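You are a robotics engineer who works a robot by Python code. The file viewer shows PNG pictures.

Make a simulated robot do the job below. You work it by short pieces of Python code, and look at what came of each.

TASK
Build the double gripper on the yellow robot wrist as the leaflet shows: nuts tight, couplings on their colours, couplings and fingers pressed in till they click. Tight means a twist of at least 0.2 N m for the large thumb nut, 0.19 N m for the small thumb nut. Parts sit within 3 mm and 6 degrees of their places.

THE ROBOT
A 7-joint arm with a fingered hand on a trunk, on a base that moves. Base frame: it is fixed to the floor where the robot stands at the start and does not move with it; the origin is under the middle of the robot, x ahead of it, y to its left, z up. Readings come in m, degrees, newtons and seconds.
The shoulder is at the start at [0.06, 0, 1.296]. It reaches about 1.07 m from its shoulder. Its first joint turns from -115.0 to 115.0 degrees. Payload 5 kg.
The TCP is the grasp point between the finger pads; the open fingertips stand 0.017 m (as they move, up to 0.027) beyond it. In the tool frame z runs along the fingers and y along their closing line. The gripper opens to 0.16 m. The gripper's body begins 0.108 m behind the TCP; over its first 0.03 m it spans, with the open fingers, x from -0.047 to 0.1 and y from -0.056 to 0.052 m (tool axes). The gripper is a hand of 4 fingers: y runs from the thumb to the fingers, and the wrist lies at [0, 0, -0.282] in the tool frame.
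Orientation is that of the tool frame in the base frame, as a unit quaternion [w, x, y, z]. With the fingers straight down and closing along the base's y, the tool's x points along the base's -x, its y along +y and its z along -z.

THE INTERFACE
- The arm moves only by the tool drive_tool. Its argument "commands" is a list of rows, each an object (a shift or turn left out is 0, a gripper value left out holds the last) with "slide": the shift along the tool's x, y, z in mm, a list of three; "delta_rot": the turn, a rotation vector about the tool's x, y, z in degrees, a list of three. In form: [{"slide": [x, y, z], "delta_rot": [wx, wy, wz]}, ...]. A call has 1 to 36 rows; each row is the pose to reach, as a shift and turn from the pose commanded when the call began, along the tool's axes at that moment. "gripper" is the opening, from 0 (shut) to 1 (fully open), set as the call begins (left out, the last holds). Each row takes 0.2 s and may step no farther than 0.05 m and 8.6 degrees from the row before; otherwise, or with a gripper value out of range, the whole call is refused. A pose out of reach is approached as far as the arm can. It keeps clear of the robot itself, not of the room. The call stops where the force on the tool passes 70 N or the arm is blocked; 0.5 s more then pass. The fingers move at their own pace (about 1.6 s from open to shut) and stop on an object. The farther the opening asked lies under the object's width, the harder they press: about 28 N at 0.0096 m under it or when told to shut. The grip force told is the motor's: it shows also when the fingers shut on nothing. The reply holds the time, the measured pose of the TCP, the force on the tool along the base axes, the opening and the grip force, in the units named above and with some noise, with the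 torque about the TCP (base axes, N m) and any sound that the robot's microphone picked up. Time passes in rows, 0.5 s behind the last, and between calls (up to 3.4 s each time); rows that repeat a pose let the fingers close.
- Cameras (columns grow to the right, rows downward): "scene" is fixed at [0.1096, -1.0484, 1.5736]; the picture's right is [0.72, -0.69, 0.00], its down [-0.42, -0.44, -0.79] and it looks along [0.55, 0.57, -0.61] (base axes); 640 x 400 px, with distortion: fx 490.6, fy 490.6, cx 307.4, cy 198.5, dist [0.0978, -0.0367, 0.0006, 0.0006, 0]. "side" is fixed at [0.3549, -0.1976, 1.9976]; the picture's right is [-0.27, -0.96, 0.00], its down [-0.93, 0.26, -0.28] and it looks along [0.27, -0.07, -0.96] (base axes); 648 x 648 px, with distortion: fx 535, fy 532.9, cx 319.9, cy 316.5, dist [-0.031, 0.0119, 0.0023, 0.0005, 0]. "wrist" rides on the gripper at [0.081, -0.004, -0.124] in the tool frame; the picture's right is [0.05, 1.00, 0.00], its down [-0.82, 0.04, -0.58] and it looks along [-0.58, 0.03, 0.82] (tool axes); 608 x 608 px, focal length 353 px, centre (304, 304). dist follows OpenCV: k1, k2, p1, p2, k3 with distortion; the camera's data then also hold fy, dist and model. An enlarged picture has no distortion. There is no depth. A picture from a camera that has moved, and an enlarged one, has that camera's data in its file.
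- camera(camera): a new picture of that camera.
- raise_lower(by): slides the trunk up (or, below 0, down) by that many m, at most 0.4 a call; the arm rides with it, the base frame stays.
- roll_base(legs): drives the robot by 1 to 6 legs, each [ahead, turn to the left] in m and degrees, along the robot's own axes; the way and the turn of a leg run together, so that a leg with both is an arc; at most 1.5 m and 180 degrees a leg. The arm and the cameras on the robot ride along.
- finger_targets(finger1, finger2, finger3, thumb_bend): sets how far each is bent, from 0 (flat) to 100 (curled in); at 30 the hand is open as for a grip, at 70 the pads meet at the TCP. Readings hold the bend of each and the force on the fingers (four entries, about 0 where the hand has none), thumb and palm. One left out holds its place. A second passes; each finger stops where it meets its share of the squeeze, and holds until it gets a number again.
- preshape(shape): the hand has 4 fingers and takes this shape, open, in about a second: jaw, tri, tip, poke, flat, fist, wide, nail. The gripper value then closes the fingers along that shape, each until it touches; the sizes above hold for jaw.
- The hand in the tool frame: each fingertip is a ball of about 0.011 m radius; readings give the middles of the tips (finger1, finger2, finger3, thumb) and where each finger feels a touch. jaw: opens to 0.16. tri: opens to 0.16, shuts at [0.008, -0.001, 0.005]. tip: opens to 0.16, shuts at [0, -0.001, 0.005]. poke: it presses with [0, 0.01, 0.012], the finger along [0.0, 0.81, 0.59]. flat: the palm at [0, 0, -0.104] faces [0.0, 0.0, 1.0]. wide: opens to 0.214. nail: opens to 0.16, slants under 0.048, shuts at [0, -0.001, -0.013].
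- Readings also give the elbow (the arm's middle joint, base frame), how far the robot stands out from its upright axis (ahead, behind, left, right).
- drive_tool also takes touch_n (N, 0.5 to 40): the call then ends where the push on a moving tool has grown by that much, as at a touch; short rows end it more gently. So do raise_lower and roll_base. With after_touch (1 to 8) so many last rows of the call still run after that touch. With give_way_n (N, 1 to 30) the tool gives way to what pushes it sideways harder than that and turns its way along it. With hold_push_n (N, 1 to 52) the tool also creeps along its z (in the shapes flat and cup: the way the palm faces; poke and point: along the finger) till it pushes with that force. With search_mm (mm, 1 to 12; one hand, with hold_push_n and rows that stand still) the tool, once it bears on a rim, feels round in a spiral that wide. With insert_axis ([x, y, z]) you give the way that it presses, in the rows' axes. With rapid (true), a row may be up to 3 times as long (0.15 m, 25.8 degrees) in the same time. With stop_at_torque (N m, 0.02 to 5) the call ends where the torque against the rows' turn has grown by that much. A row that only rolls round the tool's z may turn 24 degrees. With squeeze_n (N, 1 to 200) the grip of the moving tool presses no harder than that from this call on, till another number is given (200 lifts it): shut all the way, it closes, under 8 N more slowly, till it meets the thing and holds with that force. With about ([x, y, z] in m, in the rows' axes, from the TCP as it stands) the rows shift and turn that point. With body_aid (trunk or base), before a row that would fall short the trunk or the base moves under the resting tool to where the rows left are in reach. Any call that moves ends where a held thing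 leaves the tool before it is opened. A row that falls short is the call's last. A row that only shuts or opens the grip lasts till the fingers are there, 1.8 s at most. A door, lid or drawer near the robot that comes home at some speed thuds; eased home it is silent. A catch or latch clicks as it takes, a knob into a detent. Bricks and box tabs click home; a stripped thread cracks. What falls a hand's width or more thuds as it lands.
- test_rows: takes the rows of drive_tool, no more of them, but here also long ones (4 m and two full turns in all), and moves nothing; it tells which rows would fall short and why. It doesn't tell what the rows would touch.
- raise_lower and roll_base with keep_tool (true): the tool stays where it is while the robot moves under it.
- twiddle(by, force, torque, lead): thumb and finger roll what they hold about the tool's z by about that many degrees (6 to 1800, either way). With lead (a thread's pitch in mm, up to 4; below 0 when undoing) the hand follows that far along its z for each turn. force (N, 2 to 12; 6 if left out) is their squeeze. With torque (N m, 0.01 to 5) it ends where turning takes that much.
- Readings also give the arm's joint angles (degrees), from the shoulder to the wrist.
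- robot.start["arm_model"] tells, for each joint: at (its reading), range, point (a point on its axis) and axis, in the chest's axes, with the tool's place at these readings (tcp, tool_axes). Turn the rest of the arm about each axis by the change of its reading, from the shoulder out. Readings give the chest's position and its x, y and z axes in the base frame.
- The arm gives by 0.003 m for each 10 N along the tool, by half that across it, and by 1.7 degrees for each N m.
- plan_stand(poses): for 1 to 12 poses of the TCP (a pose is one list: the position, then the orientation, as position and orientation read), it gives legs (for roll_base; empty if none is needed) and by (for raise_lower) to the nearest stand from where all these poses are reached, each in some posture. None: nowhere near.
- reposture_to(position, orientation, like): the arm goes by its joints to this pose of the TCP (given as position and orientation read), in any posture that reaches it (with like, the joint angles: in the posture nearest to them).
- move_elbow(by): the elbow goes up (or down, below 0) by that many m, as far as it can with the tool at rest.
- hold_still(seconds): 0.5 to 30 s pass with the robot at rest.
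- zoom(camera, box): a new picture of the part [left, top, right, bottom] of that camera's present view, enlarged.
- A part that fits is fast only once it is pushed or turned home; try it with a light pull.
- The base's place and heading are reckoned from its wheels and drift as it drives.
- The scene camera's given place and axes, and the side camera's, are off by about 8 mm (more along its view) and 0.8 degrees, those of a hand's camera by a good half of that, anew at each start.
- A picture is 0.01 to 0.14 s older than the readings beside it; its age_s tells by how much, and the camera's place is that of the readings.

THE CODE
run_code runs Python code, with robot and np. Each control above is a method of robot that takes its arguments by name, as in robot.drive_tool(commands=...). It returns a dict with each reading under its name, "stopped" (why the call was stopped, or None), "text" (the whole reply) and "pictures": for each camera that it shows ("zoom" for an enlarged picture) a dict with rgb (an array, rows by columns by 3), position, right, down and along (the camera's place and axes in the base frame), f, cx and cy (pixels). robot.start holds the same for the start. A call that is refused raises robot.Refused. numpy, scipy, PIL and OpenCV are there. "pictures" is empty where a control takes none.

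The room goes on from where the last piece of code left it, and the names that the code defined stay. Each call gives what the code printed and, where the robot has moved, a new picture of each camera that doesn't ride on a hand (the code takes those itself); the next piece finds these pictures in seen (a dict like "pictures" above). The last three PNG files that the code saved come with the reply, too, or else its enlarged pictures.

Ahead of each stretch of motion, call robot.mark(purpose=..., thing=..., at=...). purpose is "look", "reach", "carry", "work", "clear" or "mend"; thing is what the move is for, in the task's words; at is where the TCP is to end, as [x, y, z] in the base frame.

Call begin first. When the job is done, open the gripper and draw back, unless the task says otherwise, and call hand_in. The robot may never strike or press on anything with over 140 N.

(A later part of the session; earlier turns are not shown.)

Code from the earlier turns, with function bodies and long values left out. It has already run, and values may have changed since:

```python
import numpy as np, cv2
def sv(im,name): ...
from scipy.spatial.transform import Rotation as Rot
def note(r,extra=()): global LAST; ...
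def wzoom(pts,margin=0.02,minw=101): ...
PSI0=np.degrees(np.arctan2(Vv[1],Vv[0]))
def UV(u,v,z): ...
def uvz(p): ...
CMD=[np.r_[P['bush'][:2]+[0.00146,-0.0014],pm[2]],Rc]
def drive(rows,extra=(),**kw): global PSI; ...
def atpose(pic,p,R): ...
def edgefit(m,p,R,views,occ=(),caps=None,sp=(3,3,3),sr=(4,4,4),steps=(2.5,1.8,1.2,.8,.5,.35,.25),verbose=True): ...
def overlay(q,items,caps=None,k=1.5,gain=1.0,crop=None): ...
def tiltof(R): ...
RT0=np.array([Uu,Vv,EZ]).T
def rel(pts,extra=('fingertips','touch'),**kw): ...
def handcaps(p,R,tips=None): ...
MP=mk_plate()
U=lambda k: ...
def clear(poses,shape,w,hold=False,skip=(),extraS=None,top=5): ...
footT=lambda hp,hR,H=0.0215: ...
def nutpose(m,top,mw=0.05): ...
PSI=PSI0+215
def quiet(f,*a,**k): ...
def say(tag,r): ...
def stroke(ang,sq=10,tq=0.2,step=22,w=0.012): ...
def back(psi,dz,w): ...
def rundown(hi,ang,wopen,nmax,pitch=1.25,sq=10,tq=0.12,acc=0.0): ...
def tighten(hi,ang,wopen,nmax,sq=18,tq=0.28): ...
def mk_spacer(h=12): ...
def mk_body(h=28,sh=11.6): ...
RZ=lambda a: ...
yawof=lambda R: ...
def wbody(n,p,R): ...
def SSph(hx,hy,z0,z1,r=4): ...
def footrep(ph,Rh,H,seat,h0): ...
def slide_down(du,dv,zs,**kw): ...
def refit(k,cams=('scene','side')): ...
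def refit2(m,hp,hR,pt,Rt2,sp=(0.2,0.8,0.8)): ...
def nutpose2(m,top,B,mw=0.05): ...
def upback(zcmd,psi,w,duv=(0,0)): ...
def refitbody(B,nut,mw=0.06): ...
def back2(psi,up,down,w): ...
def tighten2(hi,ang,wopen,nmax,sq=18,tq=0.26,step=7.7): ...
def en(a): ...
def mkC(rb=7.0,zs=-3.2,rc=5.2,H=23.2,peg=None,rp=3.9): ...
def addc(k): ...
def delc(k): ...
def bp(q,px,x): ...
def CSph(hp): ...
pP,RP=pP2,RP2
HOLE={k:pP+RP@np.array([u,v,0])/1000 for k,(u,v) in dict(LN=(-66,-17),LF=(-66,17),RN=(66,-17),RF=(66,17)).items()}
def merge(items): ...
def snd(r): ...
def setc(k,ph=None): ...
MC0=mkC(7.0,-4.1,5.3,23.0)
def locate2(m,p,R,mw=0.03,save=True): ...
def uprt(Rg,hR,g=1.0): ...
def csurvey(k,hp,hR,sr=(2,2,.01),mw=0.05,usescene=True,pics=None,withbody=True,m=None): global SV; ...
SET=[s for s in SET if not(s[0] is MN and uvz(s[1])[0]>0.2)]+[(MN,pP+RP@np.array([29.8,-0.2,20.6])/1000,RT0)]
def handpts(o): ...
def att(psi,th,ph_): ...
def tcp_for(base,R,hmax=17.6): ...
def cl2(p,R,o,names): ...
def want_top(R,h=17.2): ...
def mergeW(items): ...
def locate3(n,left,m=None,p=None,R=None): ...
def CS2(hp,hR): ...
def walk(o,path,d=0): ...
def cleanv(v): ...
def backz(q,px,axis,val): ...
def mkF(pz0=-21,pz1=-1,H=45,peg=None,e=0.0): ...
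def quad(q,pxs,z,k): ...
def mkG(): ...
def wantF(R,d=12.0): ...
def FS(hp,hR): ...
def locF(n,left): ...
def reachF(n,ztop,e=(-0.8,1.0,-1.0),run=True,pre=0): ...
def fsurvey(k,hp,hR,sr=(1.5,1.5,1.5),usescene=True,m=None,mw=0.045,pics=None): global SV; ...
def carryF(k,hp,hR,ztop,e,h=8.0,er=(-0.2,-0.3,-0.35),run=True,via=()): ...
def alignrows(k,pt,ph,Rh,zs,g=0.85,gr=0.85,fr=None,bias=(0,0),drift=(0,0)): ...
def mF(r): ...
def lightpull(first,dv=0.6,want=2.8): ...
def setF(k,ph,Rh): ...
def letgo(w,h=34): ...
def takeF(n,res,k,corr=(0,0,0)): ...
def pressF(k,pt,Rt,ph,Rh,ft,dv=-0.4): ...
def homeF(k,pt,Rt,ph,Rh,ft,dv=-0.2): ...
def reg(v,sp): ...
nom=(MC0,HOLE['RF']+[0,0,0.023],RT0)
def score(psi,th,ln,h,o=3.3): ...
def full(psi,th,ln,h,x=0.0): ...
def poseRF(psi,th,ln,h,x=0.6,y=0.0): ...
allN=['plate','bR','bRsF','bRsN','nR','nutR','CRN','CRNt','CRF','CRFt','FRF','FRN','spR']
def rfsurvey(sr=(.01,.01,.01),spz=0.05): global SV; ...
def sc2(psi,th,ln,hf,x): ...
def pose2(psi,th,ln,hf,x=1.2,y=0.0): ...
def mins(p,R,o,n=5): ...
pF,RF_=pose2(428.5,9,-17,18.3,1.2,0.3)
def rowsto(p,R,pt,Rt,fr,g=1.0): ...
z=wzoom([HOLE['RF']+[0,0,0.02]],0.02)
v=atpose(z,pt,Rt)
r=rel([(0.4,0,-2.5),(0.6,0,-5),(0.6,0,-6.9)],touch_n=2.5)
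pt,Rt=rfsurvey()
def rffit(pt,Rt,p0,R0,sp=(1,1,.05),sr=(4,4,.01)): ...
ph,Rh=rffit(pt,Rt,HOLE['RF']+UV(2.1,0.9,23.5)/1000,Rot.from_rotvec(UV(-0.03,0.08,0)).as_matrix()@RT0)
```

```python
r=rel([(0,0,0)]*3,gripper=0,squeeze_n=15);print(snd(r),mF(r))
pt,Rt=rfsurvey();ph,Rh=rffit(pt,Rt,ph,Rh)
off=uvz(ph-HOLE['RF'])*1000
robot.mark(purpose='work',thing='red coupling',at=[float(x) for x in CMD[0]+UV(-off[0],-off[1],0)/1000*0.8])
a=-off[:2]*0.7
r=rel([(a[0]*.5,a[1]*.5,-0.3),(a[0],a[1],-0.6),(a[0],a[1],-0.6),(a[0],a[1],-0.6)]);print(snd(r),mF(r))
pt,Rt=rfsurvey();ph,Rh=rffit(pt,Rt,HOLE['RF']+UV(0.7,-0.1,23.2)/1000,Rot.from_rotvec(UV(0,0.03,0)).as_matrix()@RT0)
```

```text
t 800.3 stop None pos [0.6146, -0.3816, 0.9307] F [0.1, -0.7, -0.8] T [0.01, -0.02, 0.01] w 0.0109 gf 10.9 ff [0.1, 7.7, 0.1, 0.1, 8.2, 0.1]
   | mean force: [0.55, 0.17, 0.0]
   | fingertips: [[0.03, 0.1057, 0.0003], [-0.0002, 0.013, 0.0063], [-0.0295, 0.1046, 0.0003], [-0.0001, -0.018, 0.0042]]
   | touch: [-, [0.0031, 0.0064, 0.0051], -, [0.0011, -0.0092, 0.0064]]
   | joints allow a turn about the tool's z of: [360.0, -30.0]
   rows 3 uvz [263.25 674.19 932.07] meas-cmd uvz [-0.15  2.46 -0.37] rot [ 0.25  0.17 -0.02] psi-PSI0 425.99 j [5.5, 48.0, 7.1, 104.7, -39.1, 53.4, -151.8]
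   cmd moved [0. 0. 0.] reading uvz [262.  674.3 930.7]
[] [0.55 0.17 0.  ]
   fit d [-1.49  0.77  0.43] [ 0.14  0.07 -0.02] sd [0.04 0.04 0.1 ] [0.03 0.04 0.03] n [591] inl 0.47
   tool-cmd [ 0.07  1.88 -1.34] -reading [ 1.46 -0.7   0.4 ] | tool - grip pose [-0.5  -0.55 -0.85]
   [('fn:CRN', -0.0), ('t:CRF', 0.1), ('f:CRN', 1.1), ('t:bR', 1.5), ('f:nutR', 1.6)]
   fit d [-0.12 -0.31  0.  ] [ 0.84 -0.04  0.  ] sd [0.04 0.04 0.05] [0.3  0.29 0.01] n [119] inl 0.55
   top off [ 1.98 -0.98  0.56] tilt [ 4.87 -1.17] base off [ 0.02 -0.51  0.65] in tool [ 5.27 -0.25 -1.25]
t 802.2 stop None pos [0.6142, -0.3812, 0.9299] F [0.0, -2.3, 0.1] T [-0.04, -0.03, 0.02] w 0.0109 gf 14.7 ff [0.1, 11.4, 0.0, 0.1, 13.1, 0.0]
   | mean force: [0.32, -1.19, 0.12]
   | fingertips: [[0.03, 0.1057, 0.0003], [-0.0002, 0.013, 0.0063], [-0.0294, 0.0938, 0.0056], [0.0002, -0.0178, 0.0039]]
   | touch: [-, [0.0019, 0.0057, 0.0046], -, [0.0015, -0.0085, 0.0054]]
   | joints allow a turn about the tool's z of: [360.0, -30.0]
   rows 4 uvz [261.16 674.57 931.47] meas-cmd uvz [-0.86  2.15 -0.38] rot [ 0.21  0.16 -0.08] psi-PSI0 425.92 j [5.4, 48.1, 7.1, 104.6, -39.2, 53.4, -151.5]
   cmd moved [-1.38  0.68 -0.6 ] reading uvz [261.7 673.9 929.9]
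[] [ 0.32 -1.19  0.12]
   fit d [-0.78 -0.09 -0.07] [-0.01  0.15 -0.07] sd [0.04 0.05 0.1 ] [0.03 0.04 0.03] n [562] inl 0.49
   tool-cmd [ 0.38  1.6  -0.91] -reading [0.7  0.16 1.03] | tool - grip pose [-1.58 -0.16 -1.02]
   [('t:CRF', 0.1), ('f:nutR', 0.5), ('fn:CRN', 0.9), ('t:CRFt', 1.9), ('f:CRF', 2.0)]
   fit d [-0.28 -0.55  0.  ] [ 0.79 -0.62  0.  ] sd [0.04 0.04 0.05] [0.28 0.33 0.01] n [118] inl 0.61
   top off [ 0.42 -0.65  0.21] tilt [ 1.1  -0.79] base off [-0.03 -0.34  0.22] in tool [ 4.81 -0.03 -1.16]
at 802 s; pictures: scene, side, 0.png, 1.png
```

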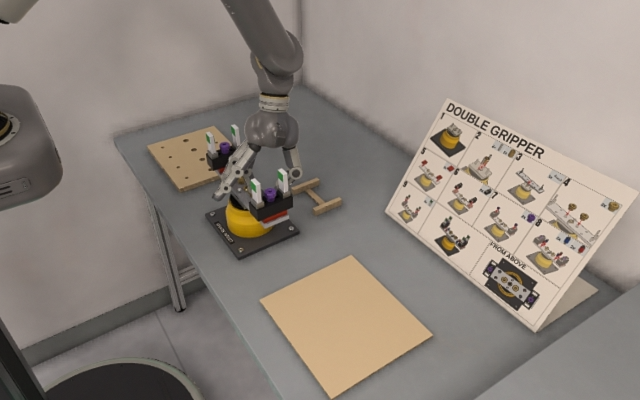

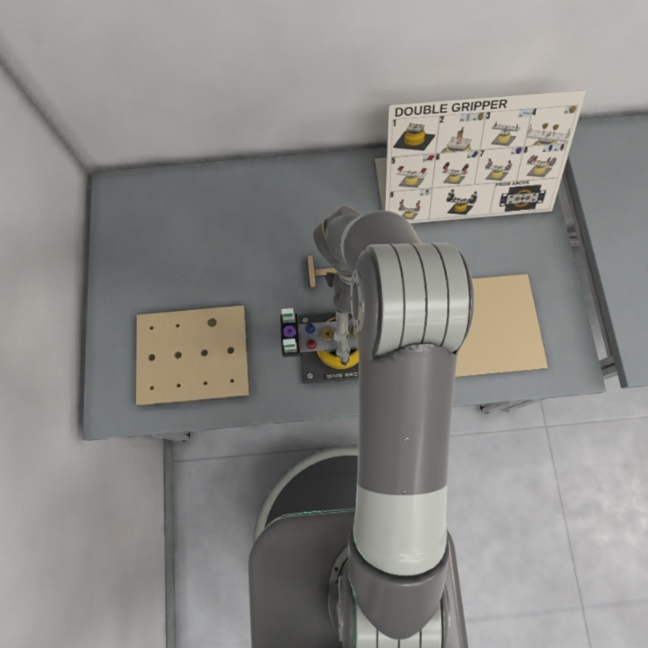

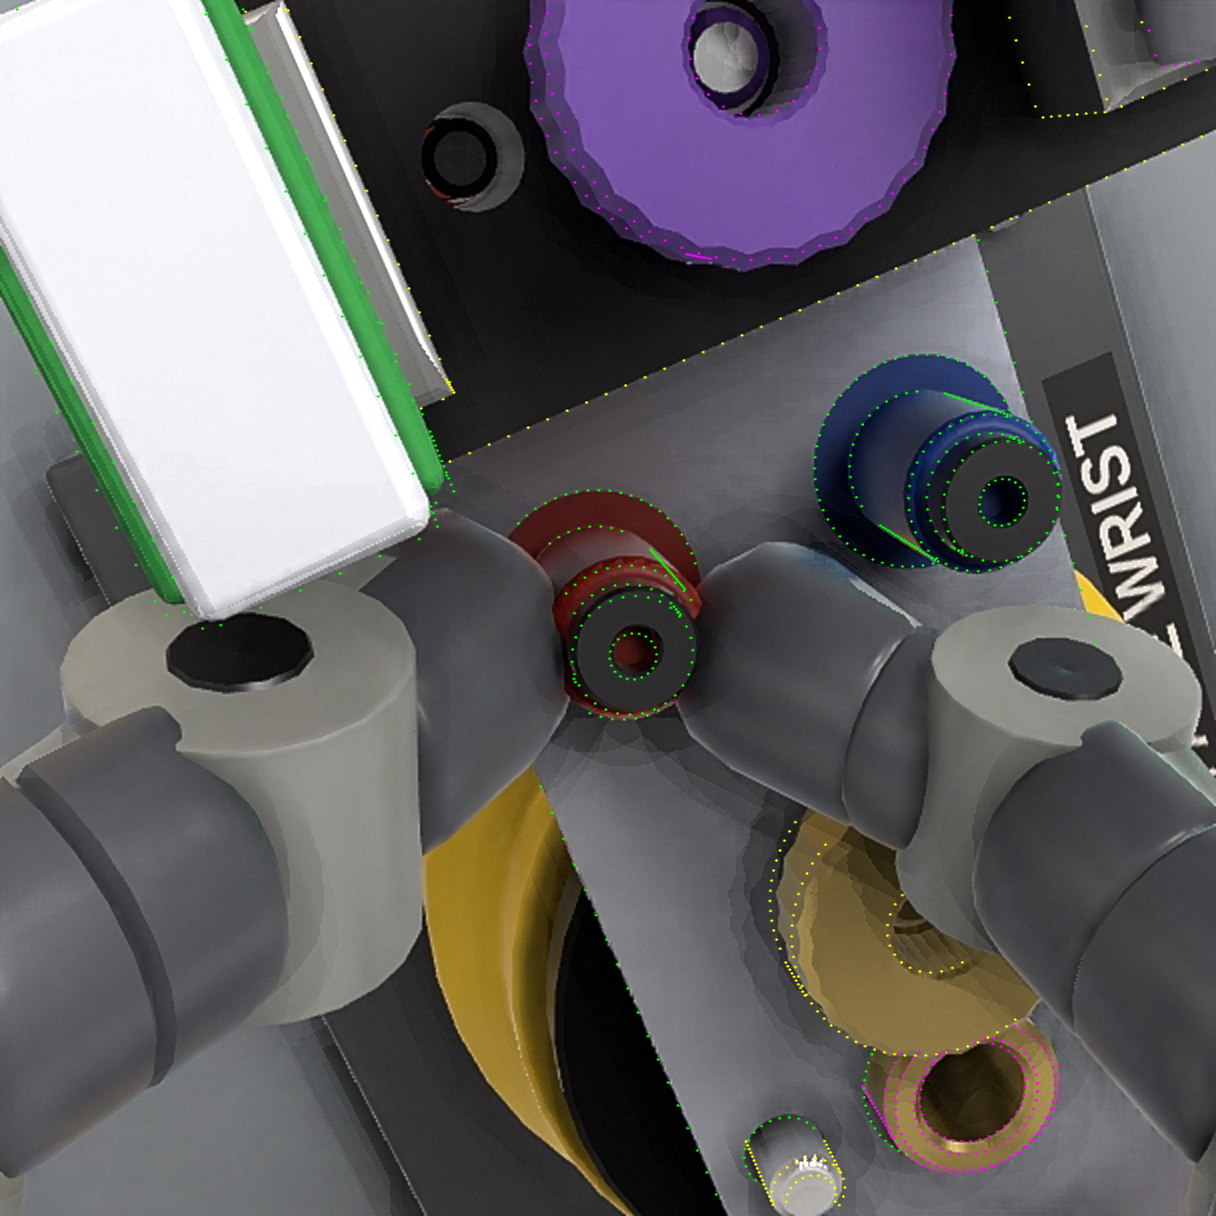

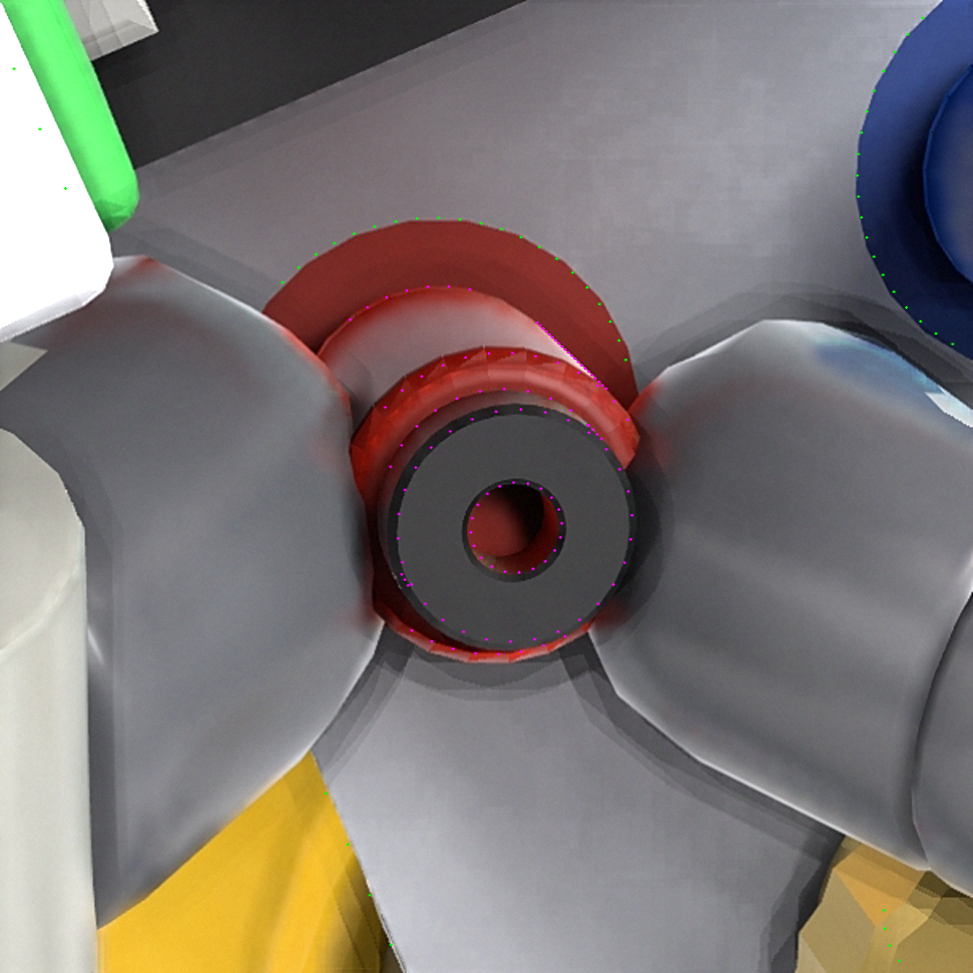

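```python
import inspect
print(CMD, PSI, PSI0)
print(LAST.get('position'), LAST.get('time'))
robot.mark(purpose="work", thing="red coupling", at=[float(x) for x in (np.array(LAST['position'])+np.array([0,0,0.003]))])
s=1.5
r=rel([(0,0,s*.6),(0,0,s)]+[(0,0,s)]*2,extra=())
print(mF(r), snd(r))
pt,Rt=rfsurvey()
print(pt)
```

```text
[array([ 0.6127, -0.3813,  0.9318]), array([[-0.5026, -0.8122, -0.296 ],
       [-0.8121,  0.561 , -0.1606],
       [ 0.2965,  0.1597, -0.9416]])] 415.3663222544624 -10.60205829282848
[0.6142, -0.3812, 0.9299] 802.2
t 803.1 stop None pos [0.6147, -0.3811, 0.9301] F [-0.3, -1.9, -0.3] T [-0.05, 0.02, 0.0] w 0.0109 gf 14.8 ff [0.0, 11.3, 0.0, 0.0, 11.8, 0.1]
   | mean force: [-0.98, -2.06, -0.34]
   | touch: [-, [0.0015, 0.0057, 0.0043], -, [0.001, -0.0093, 0.0056]]
   | joints allow a turn about the tool's z of: [360.0, -30.0]
   rows 4 uvz [260.92 674.64 930.77] meas-cmd uvz [-1.09  2.23 -2.57] rot [ 0.16  0.15 -0.12] psi-PSI0 425.88 j [5.4, 48.1, 7.2, 104.5, -39.2, 53.6, -151.7]
   cmd moved [ 0.  -0.   1.5] reading uvz [261.5 674.3 930.1]
[-0.98 -2.06 -0.34] []
   fit d [-0.81  0.01 -0.28] [-0.01  0.14 -0.1 ] sd [0.06 0.05 0.12] [0.04 0.05 0.04] n [475] inl 0.47
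   tool-cmd [ 0.21  2.   -2.01] -reading [0.73 0.09 1.23] | tool - grip pose [-1.74  0.24 -0.62]
   [('t:CRF', 0.4), ('f:nutR', 0.7), ('fn:CRN', 1.3), ('f:CRF', 1.7), ('t:CRFt', 2.2)]
[ 0.6147 -0.3818  0.9313]
at 803 s; pictures: scene, side, 0.png
```

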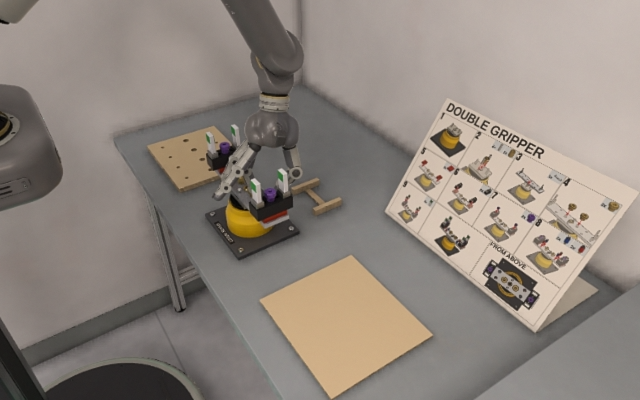

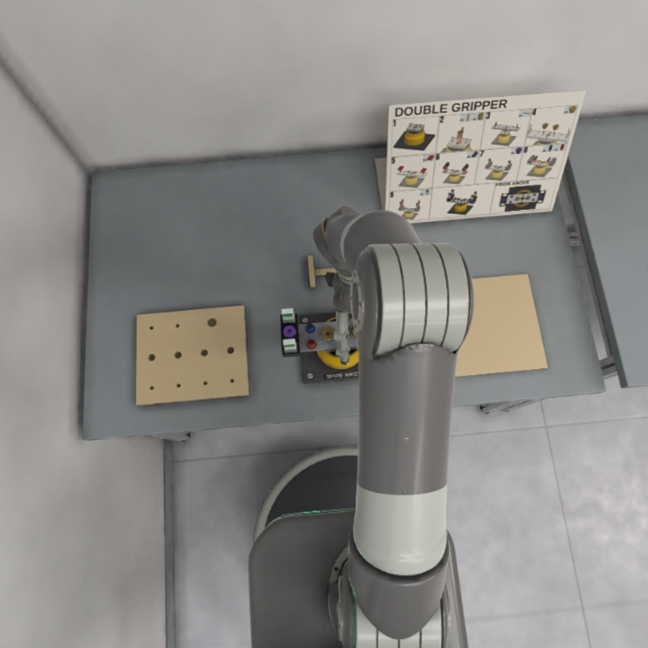

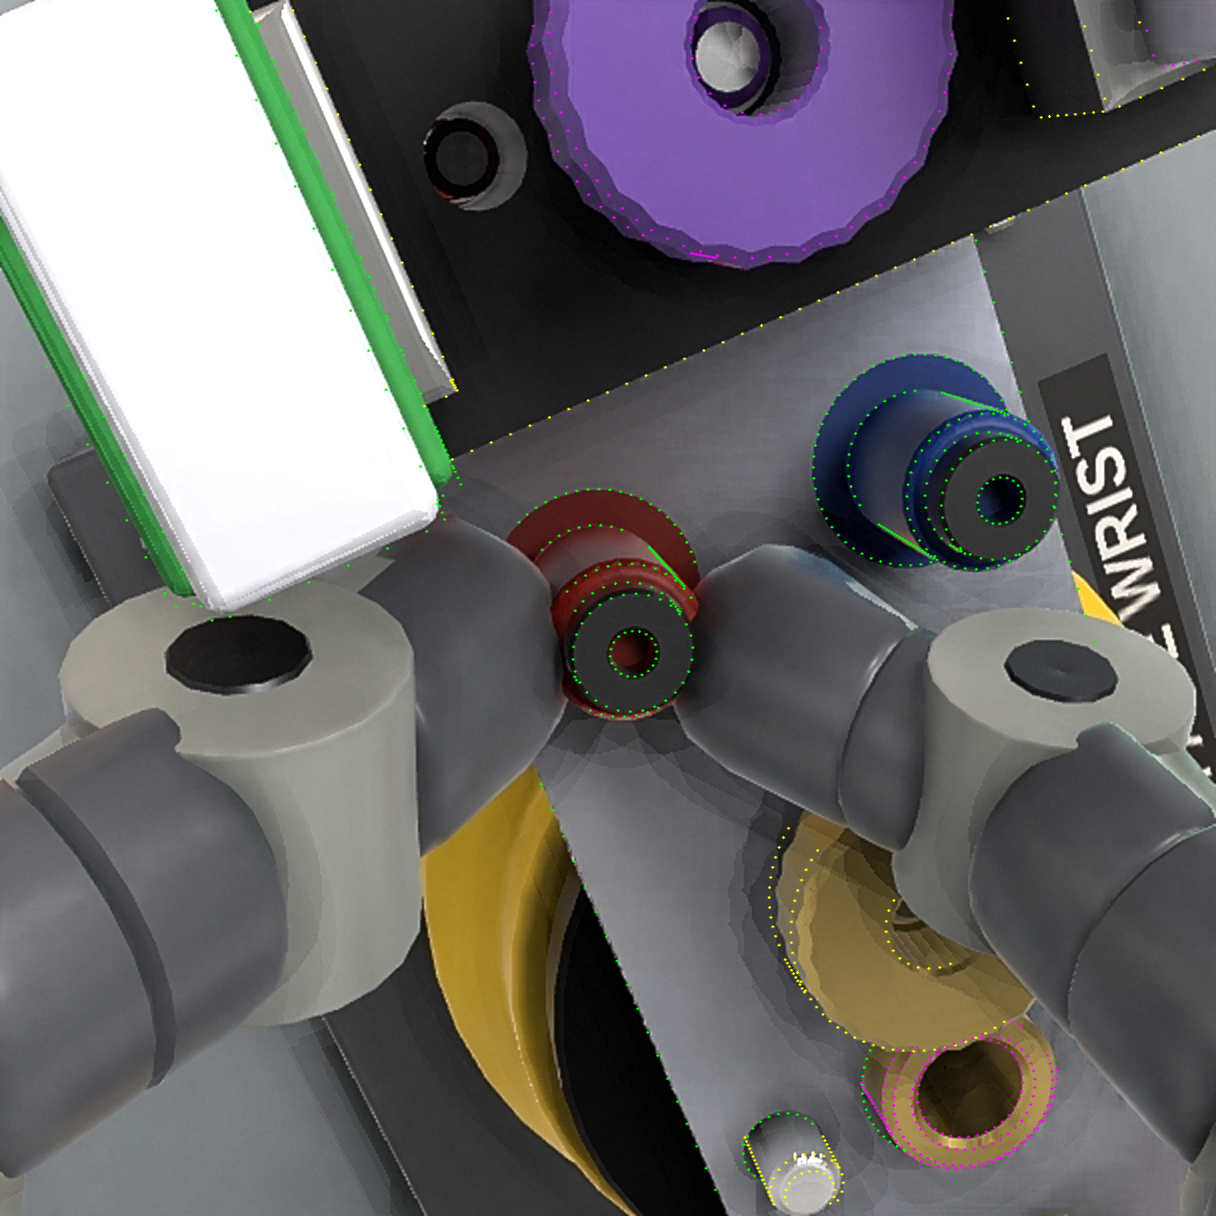

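```python
print(uvz(np.array([-0.98,-2.06,-0.34])))
print([k for k in ('p0','R0','ph','Rh') if k in globals()])
```

```text
[ 2.2051 -0.5843 -0.34  ]
['p0', 'R0', 'ph', 'Rh']
at 803 s; pictures: none, as the robot has not moved
```

```python
ph1,Rh1=rffit(pt,Rt,ph,Rh)
```

```text
fit d [-0.29  0.46  0.  ] [-0.73 -0.76 -0.  ] sd [0.04 0.04 0.05] [0.25 0.26 0.01] n [119] inl 0.63
   top off [ 0.13 -0.19  0.22] tilt [ 0.34 -0.06] base off [-0.01 -0.17  0.22] in tool [ 4.56 -0.1  -0.84]
at 803 s; pictures: 1.png
```

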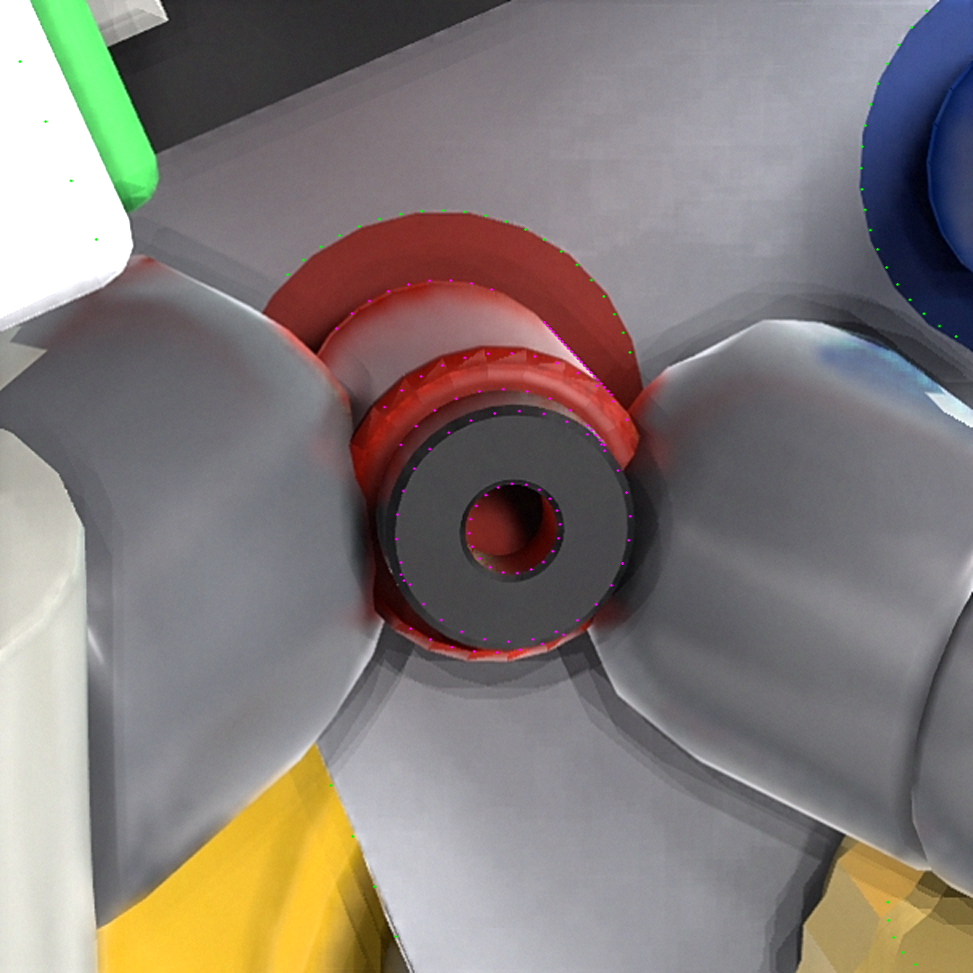

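```python
s=1.2
r=rel([(0.2,0,s*.6),(0.3,0,s)]+[(0.3,0,s)]*2,extra=())
print(uvz(np.array(mF(r))), snd(r))
pt,Rt=rfsurvey()
ph1,Rh1=rffit(pt,Rt,ph1,Rh1)
```

```text
t 804.0 stop None pos [0.6148, -0.3797, 0.9307] F [0.3, -2.4, -3.4] T [-0.04, -0.04, -0.03] w 0.0105 gf 14.8 ff [0.0, 10.4, 0.1, 0.0, 11.4, 0.1]
   | mean force: [-0.35, -2.48, -3.18]
   | touch: [-, [0.0013, 0.0068, 0.0047], -, [0.0013, -0.0091, 0.0061]]
   | joints allow a turn about the tool's z of: [360.0, -30.0]
   rows 4 uvz [260.53 674.64 931.17] meas-cmd uvz [-1.78  2.22 -3.38] rot [ 0.19  0.15 -0.11] psi-PSI0 425.89 j [5.4, 48.0, 7.2, 104.6, -39.2, 53.6, -151.6]
   cmd moved [ 0.3 -0.   1.2] reading uvz [260.1 674.2 930.7]
[ 2.5021  0.1123 -3.18  ] []
   fit d [-1.78 -0.14 -0.05] [ 0.07  0.09 -0.02] sd [0.04 0.05 0.1 ] [0.03 0.04 0.03] n [605] inl 0.45
   tool-cmd [-0.47  1.92 -2.92] -reading [1.74 0.17 0.92] | tool - grip pose [-2.12  0.17 -0.33]
   [('t:CRF', 0.3), ('f:nutR', 0.3), ('fn:CRN', 1.4), ('f:CRF', 2.0), ('t:CRFt', 2.1)]
   fit d [-0.36  0.05  0.  ] [-0.16 -0.71 -0.  ] sd [0.04 0.04 0.05] [0.24 0.26 0.01] n [118] inl 0.6
   top off [-0.23 -0.14  0.23] tilt [-0.37  0.1 ] base off [-0.08 -0.18  0.23] in tool [ 4.45 -0.26 -0.6 ]
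at 804 s; pictures: scene, side, 0.png, 1.png
```

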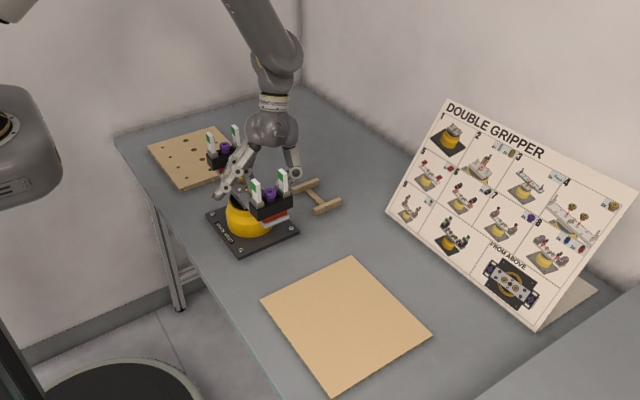

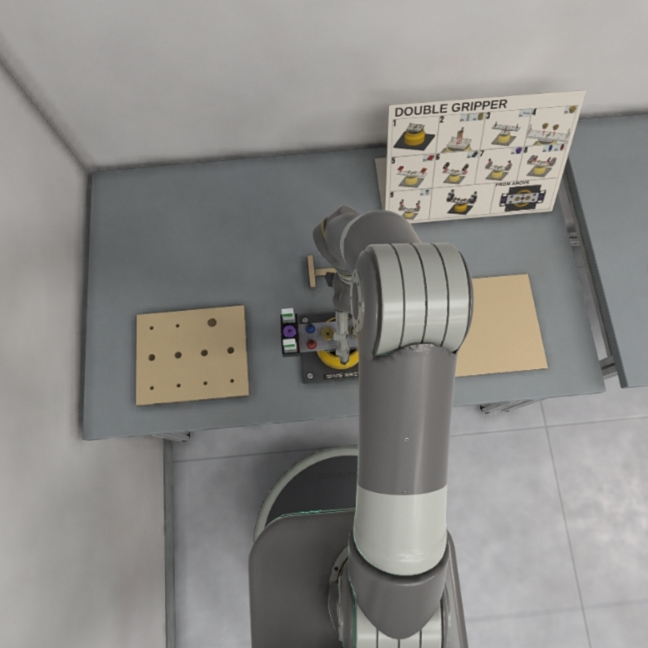

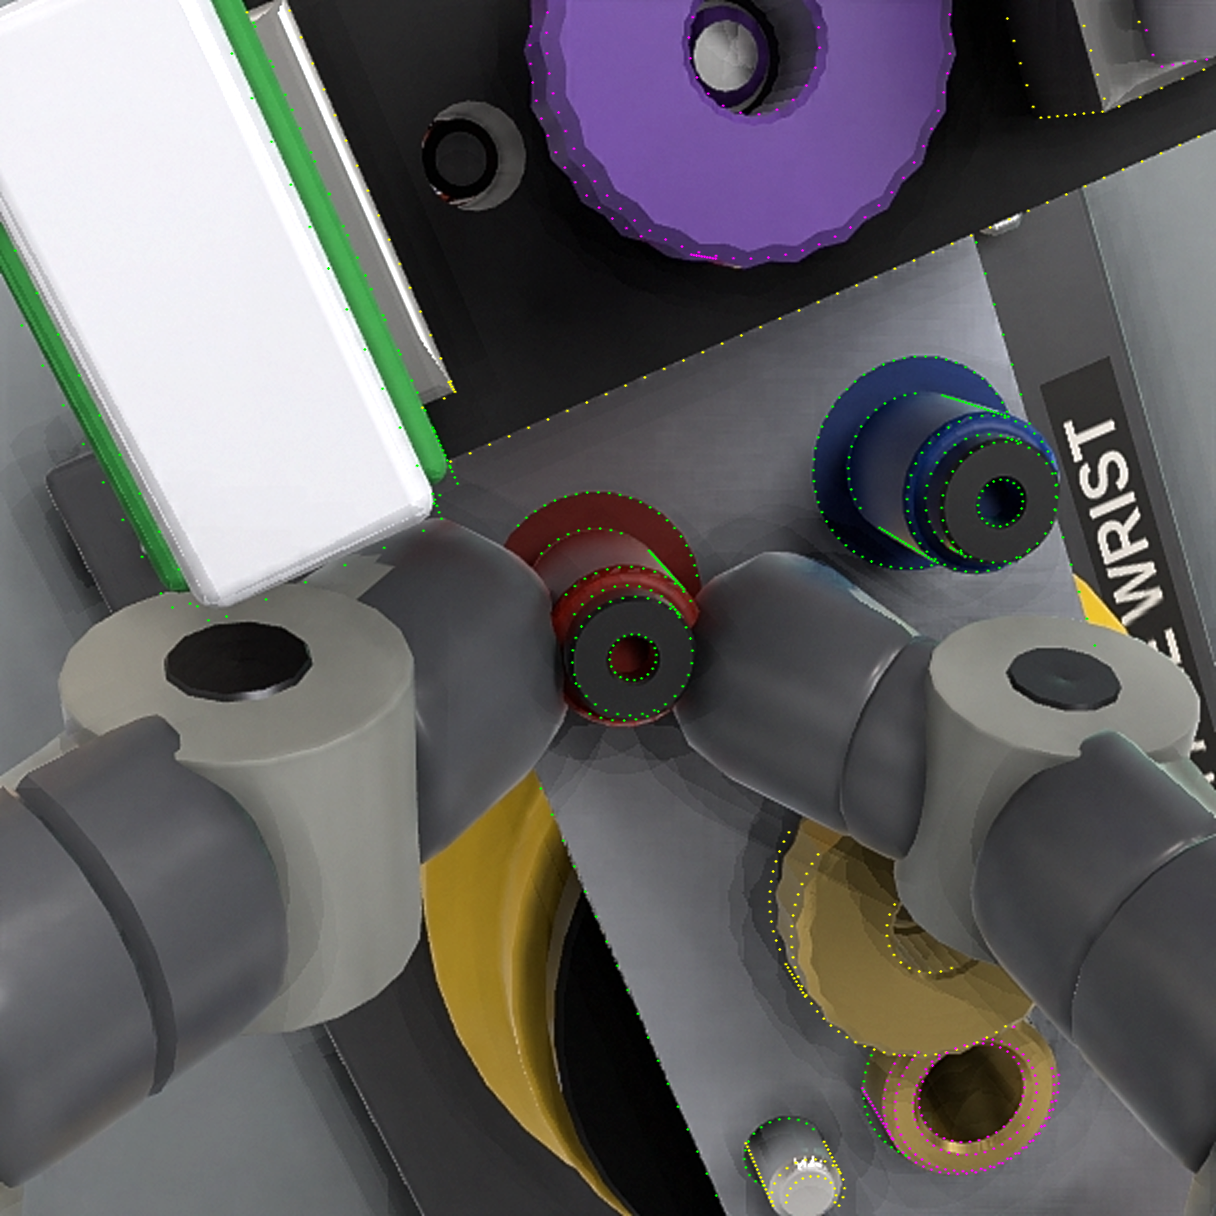

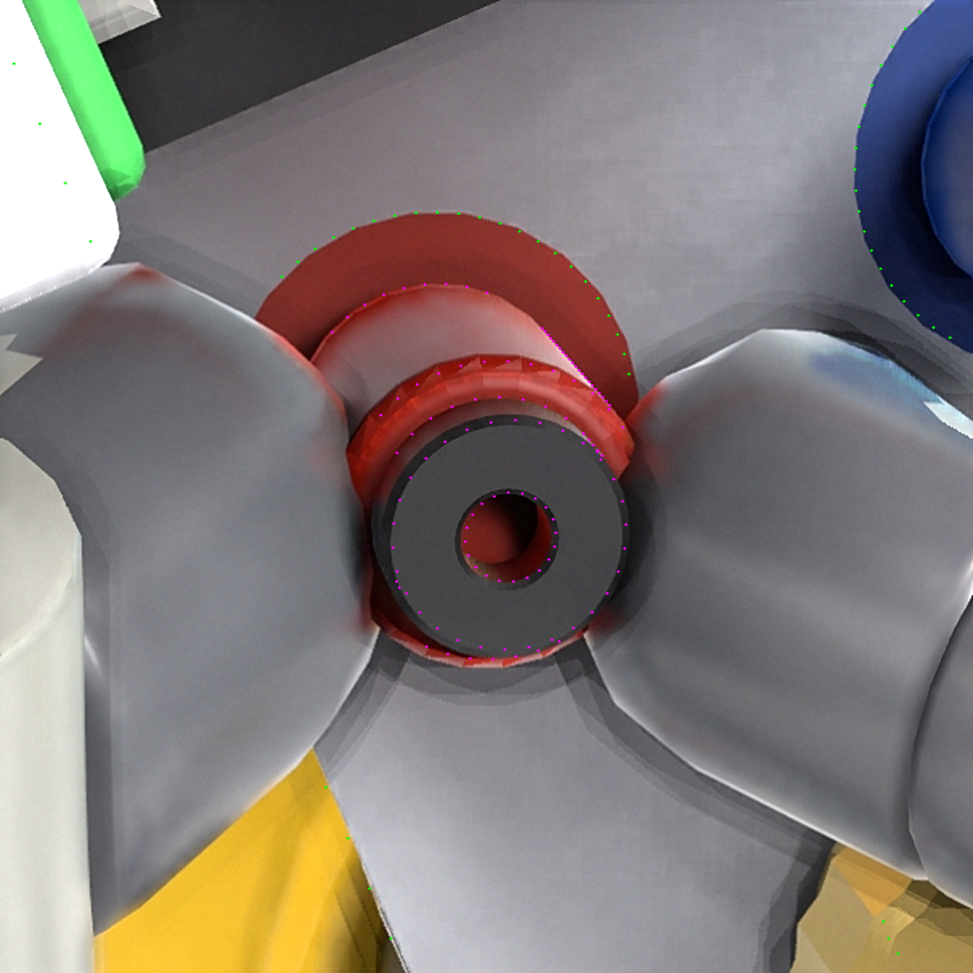

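```python
r=rel([(0.5,0,0),(0.8,0,0)]+[(0.8,0,0)]*2,extra=())
print(uvz(np.array(mF(r))), snd(r))
pt,Rt=rfsurvey()
ph1,Rh1=rffit(pt,Rt,ph1,Rh1)
```

```text
t 804.9 stop None pos [0.6137, -0.3822, 0.9323] F [-0.2, -0.6, -4.3] T [0.0, -0.03, -0.04] w 0.0105 gf 14.7 ff [0.0, 10.4, 0.0, 0.1, 11.1, 0.0]
   | mean force: [-0.06, -0.78, -5.22]
   | touch: [-, [0.0023, 0.0052, 0.0048], -, [0.0012, -0.0091, 0.0059]]
   | joints allow a turn about the tool's z of: [360.0, -30.0]
   rows 4 uvz [263.19 674.5  932.24] meas-cmd uvz [ 0.08  2.09 -2.31] rot [ 0.12  0.23 -0.03] psi-PSI0 425.98 j [5.6, 47.9, 7.2, 104.7, -39.2, 53.6, -151.8]
   cmd moved [ 0.8  0.  -0. ] reading uvz [262.8 673.5 932.3]
[ 0.7777  0.0845 -5.22  ] []
   fit d [-0.14 -0.53  1.04] [-0.03  0.06 -0.02] sd [0.04 0.05 0.11] [0.03 0.04 0.03] n [533] inl 0.48
   tool-cmd [-0.24  1.66 -2.41] -reading [ 0.11  0.54 -0.17] | tool - grip pose [-1.09 -0.09  0.18]
   [('t:CRF', 0.3), ('fn:CRN', 0.7), ('f:nutR', 1.4), ('f:CRF', 1.8), ('f:CRN', 1.9)]
   fit d [ 1.2  -0.21  0.  ] [ 0.26  2.53 -0.  ] sd [0.04 0.04 0.05] [0.27 0.28 0.01] n [115] inl 0.64
   top off [ 0.97 -0.36  0.24] tilt [ 2.16 -0.16] base off [ 0.1  -0.29  0.25] in tool [ 4.44 -0.44 -0.11]
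at 805 s; pictures: scene, side, 0.png, 1.png
```

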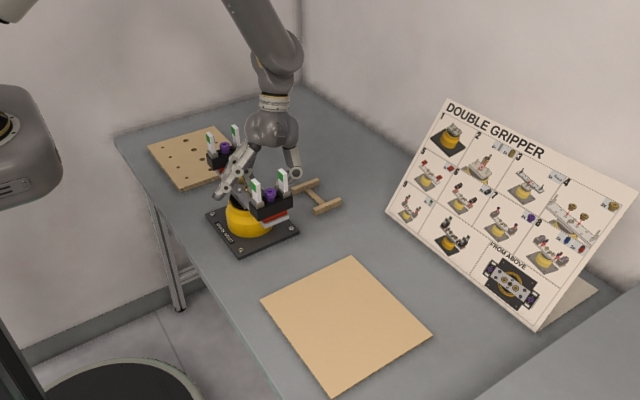

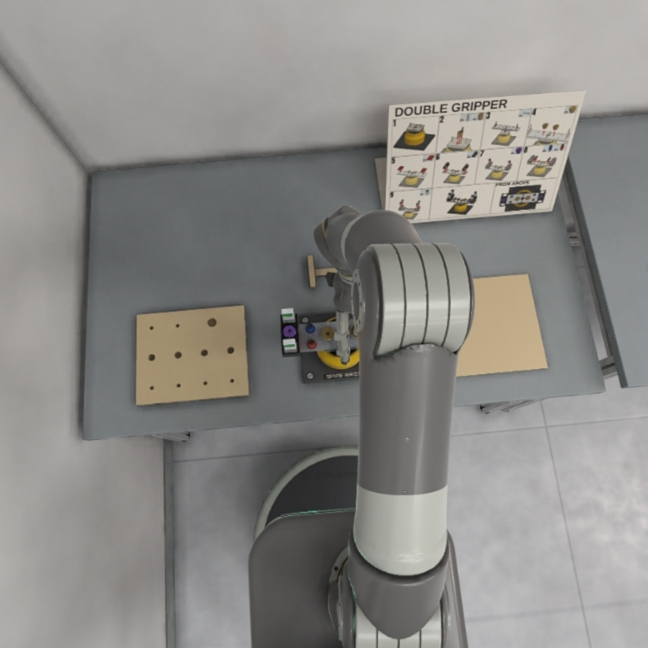

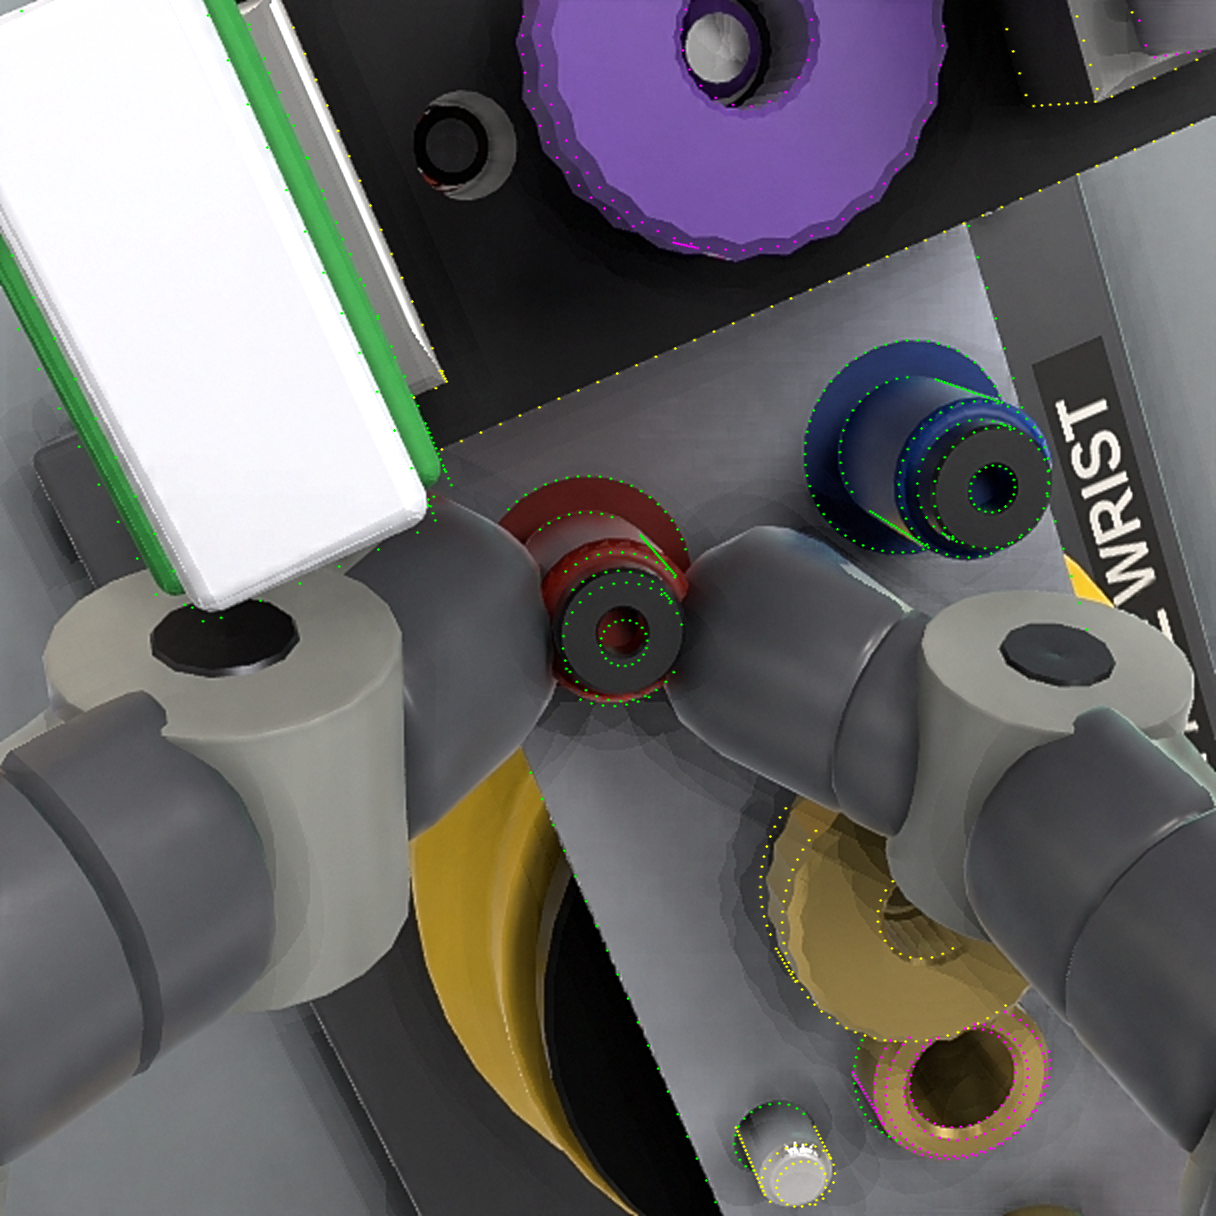

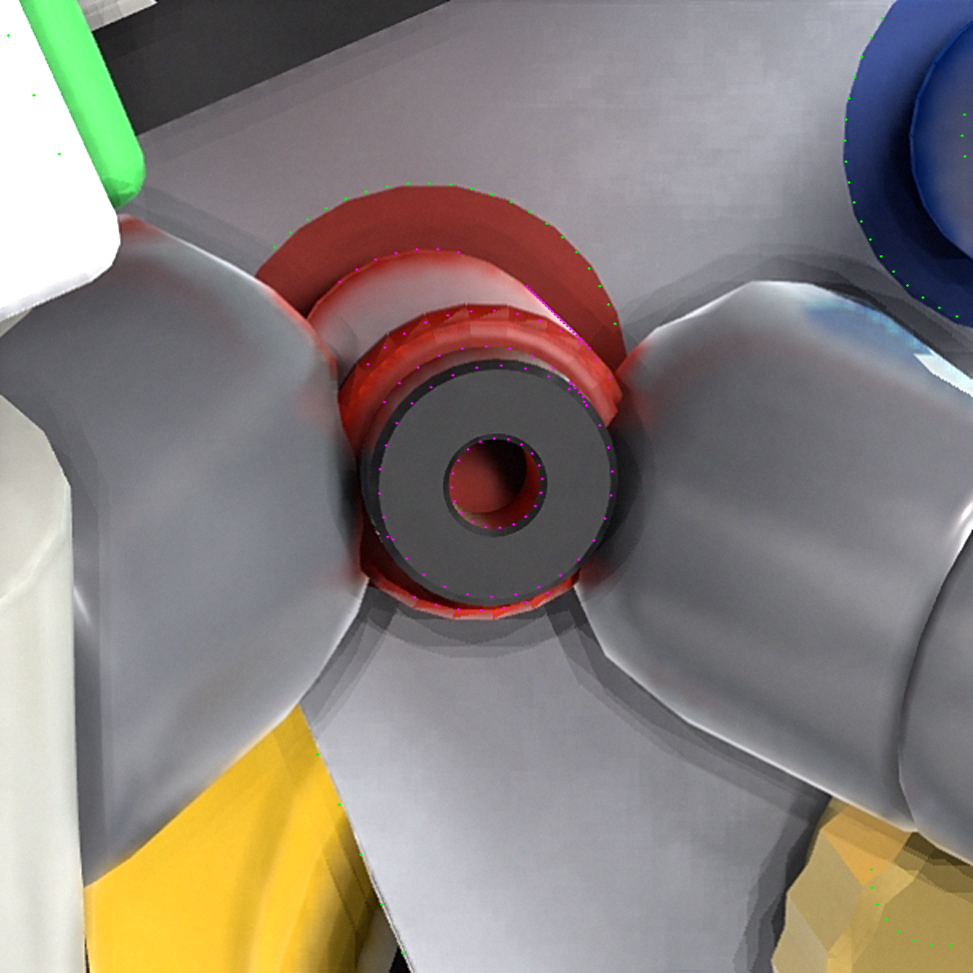

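```python
r=rel([(-0.2,0,-1.5),(-0.4,0,-2.7)]+[(-0.4,0,-2.7)]*2,extra=())
print(uvz(np.array(mF(r))), snd(r))
pt,Rt=rfsurvey()
ph1,Rh1=rffit(pt,Rt,ph1,Rh1)
```

```text
t 805.8 stop None pos [0.6153, -0.3819, 0.9314] F [-0.2, -1.7, 0.4] T [-0.03, 0.02, -0.05] w 0.0104 gf 15.0 ff [0.0, 11.7, 0.0, 0.0, 11.7, 0.0]
   | mean force: [-1.28, -1.3, -0.5]
   | touch: [-, [0.0018, 0.0063, 0.0053], -, [0.0016, -0.0075, 0.0067]]
   | joints allow a turn about the tool's z of: [360.0, -30.0]
   rows 4 uvz [263.2  676.08 931.67] meas-cmd uvz [ 0.49  3.66 -0.17] rot [ 0.27  0.17 -0.04] psi-PSI0 425.97 j [5.5, 48.1, 7.2, 104.4, -39.2, 53.7, -151.8]
   cmd moved [-0.4 -0.  -2.7] reading uvz [262.2 675.1 931.4]
[ 1.5133 -1.019  -0.5   ] []
   fit d [-0.6   0.55  0.7 ] [ 0.15  0.07 -0.  ] sd [0.04 0.04 0.1 ] [0.04 0.04 0.04] n [570] inl 0.48
   tool-cmd [ 0.03  2.15 -0.31] -reading [ 0.57 -0.5   0.13] | tool - grip pose [-1.23  0.39 -0.42]
   [('t:CRF', 0.7), ('fn:CRN', 1.2), ('f:nutR', 1.2), ('f:CRF', 1.3), ('f:CRN', 2.3)]
   fit d [-0.21  0.3   0.  ] [-0.53 -0.46  0.  ] sd [0.04 0.04 0.05] [0.25 0.25 0.01] n [118] inl 0.64
   top off [ 0.76 -0.06  0.25] tilt [1.7  0.37] base off [ 0.08 -0.2   0.26] in tool [ 4.62 -0.16 -0.64]
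at 806 s; pictures: scene, side, 0.png, 1.png
```

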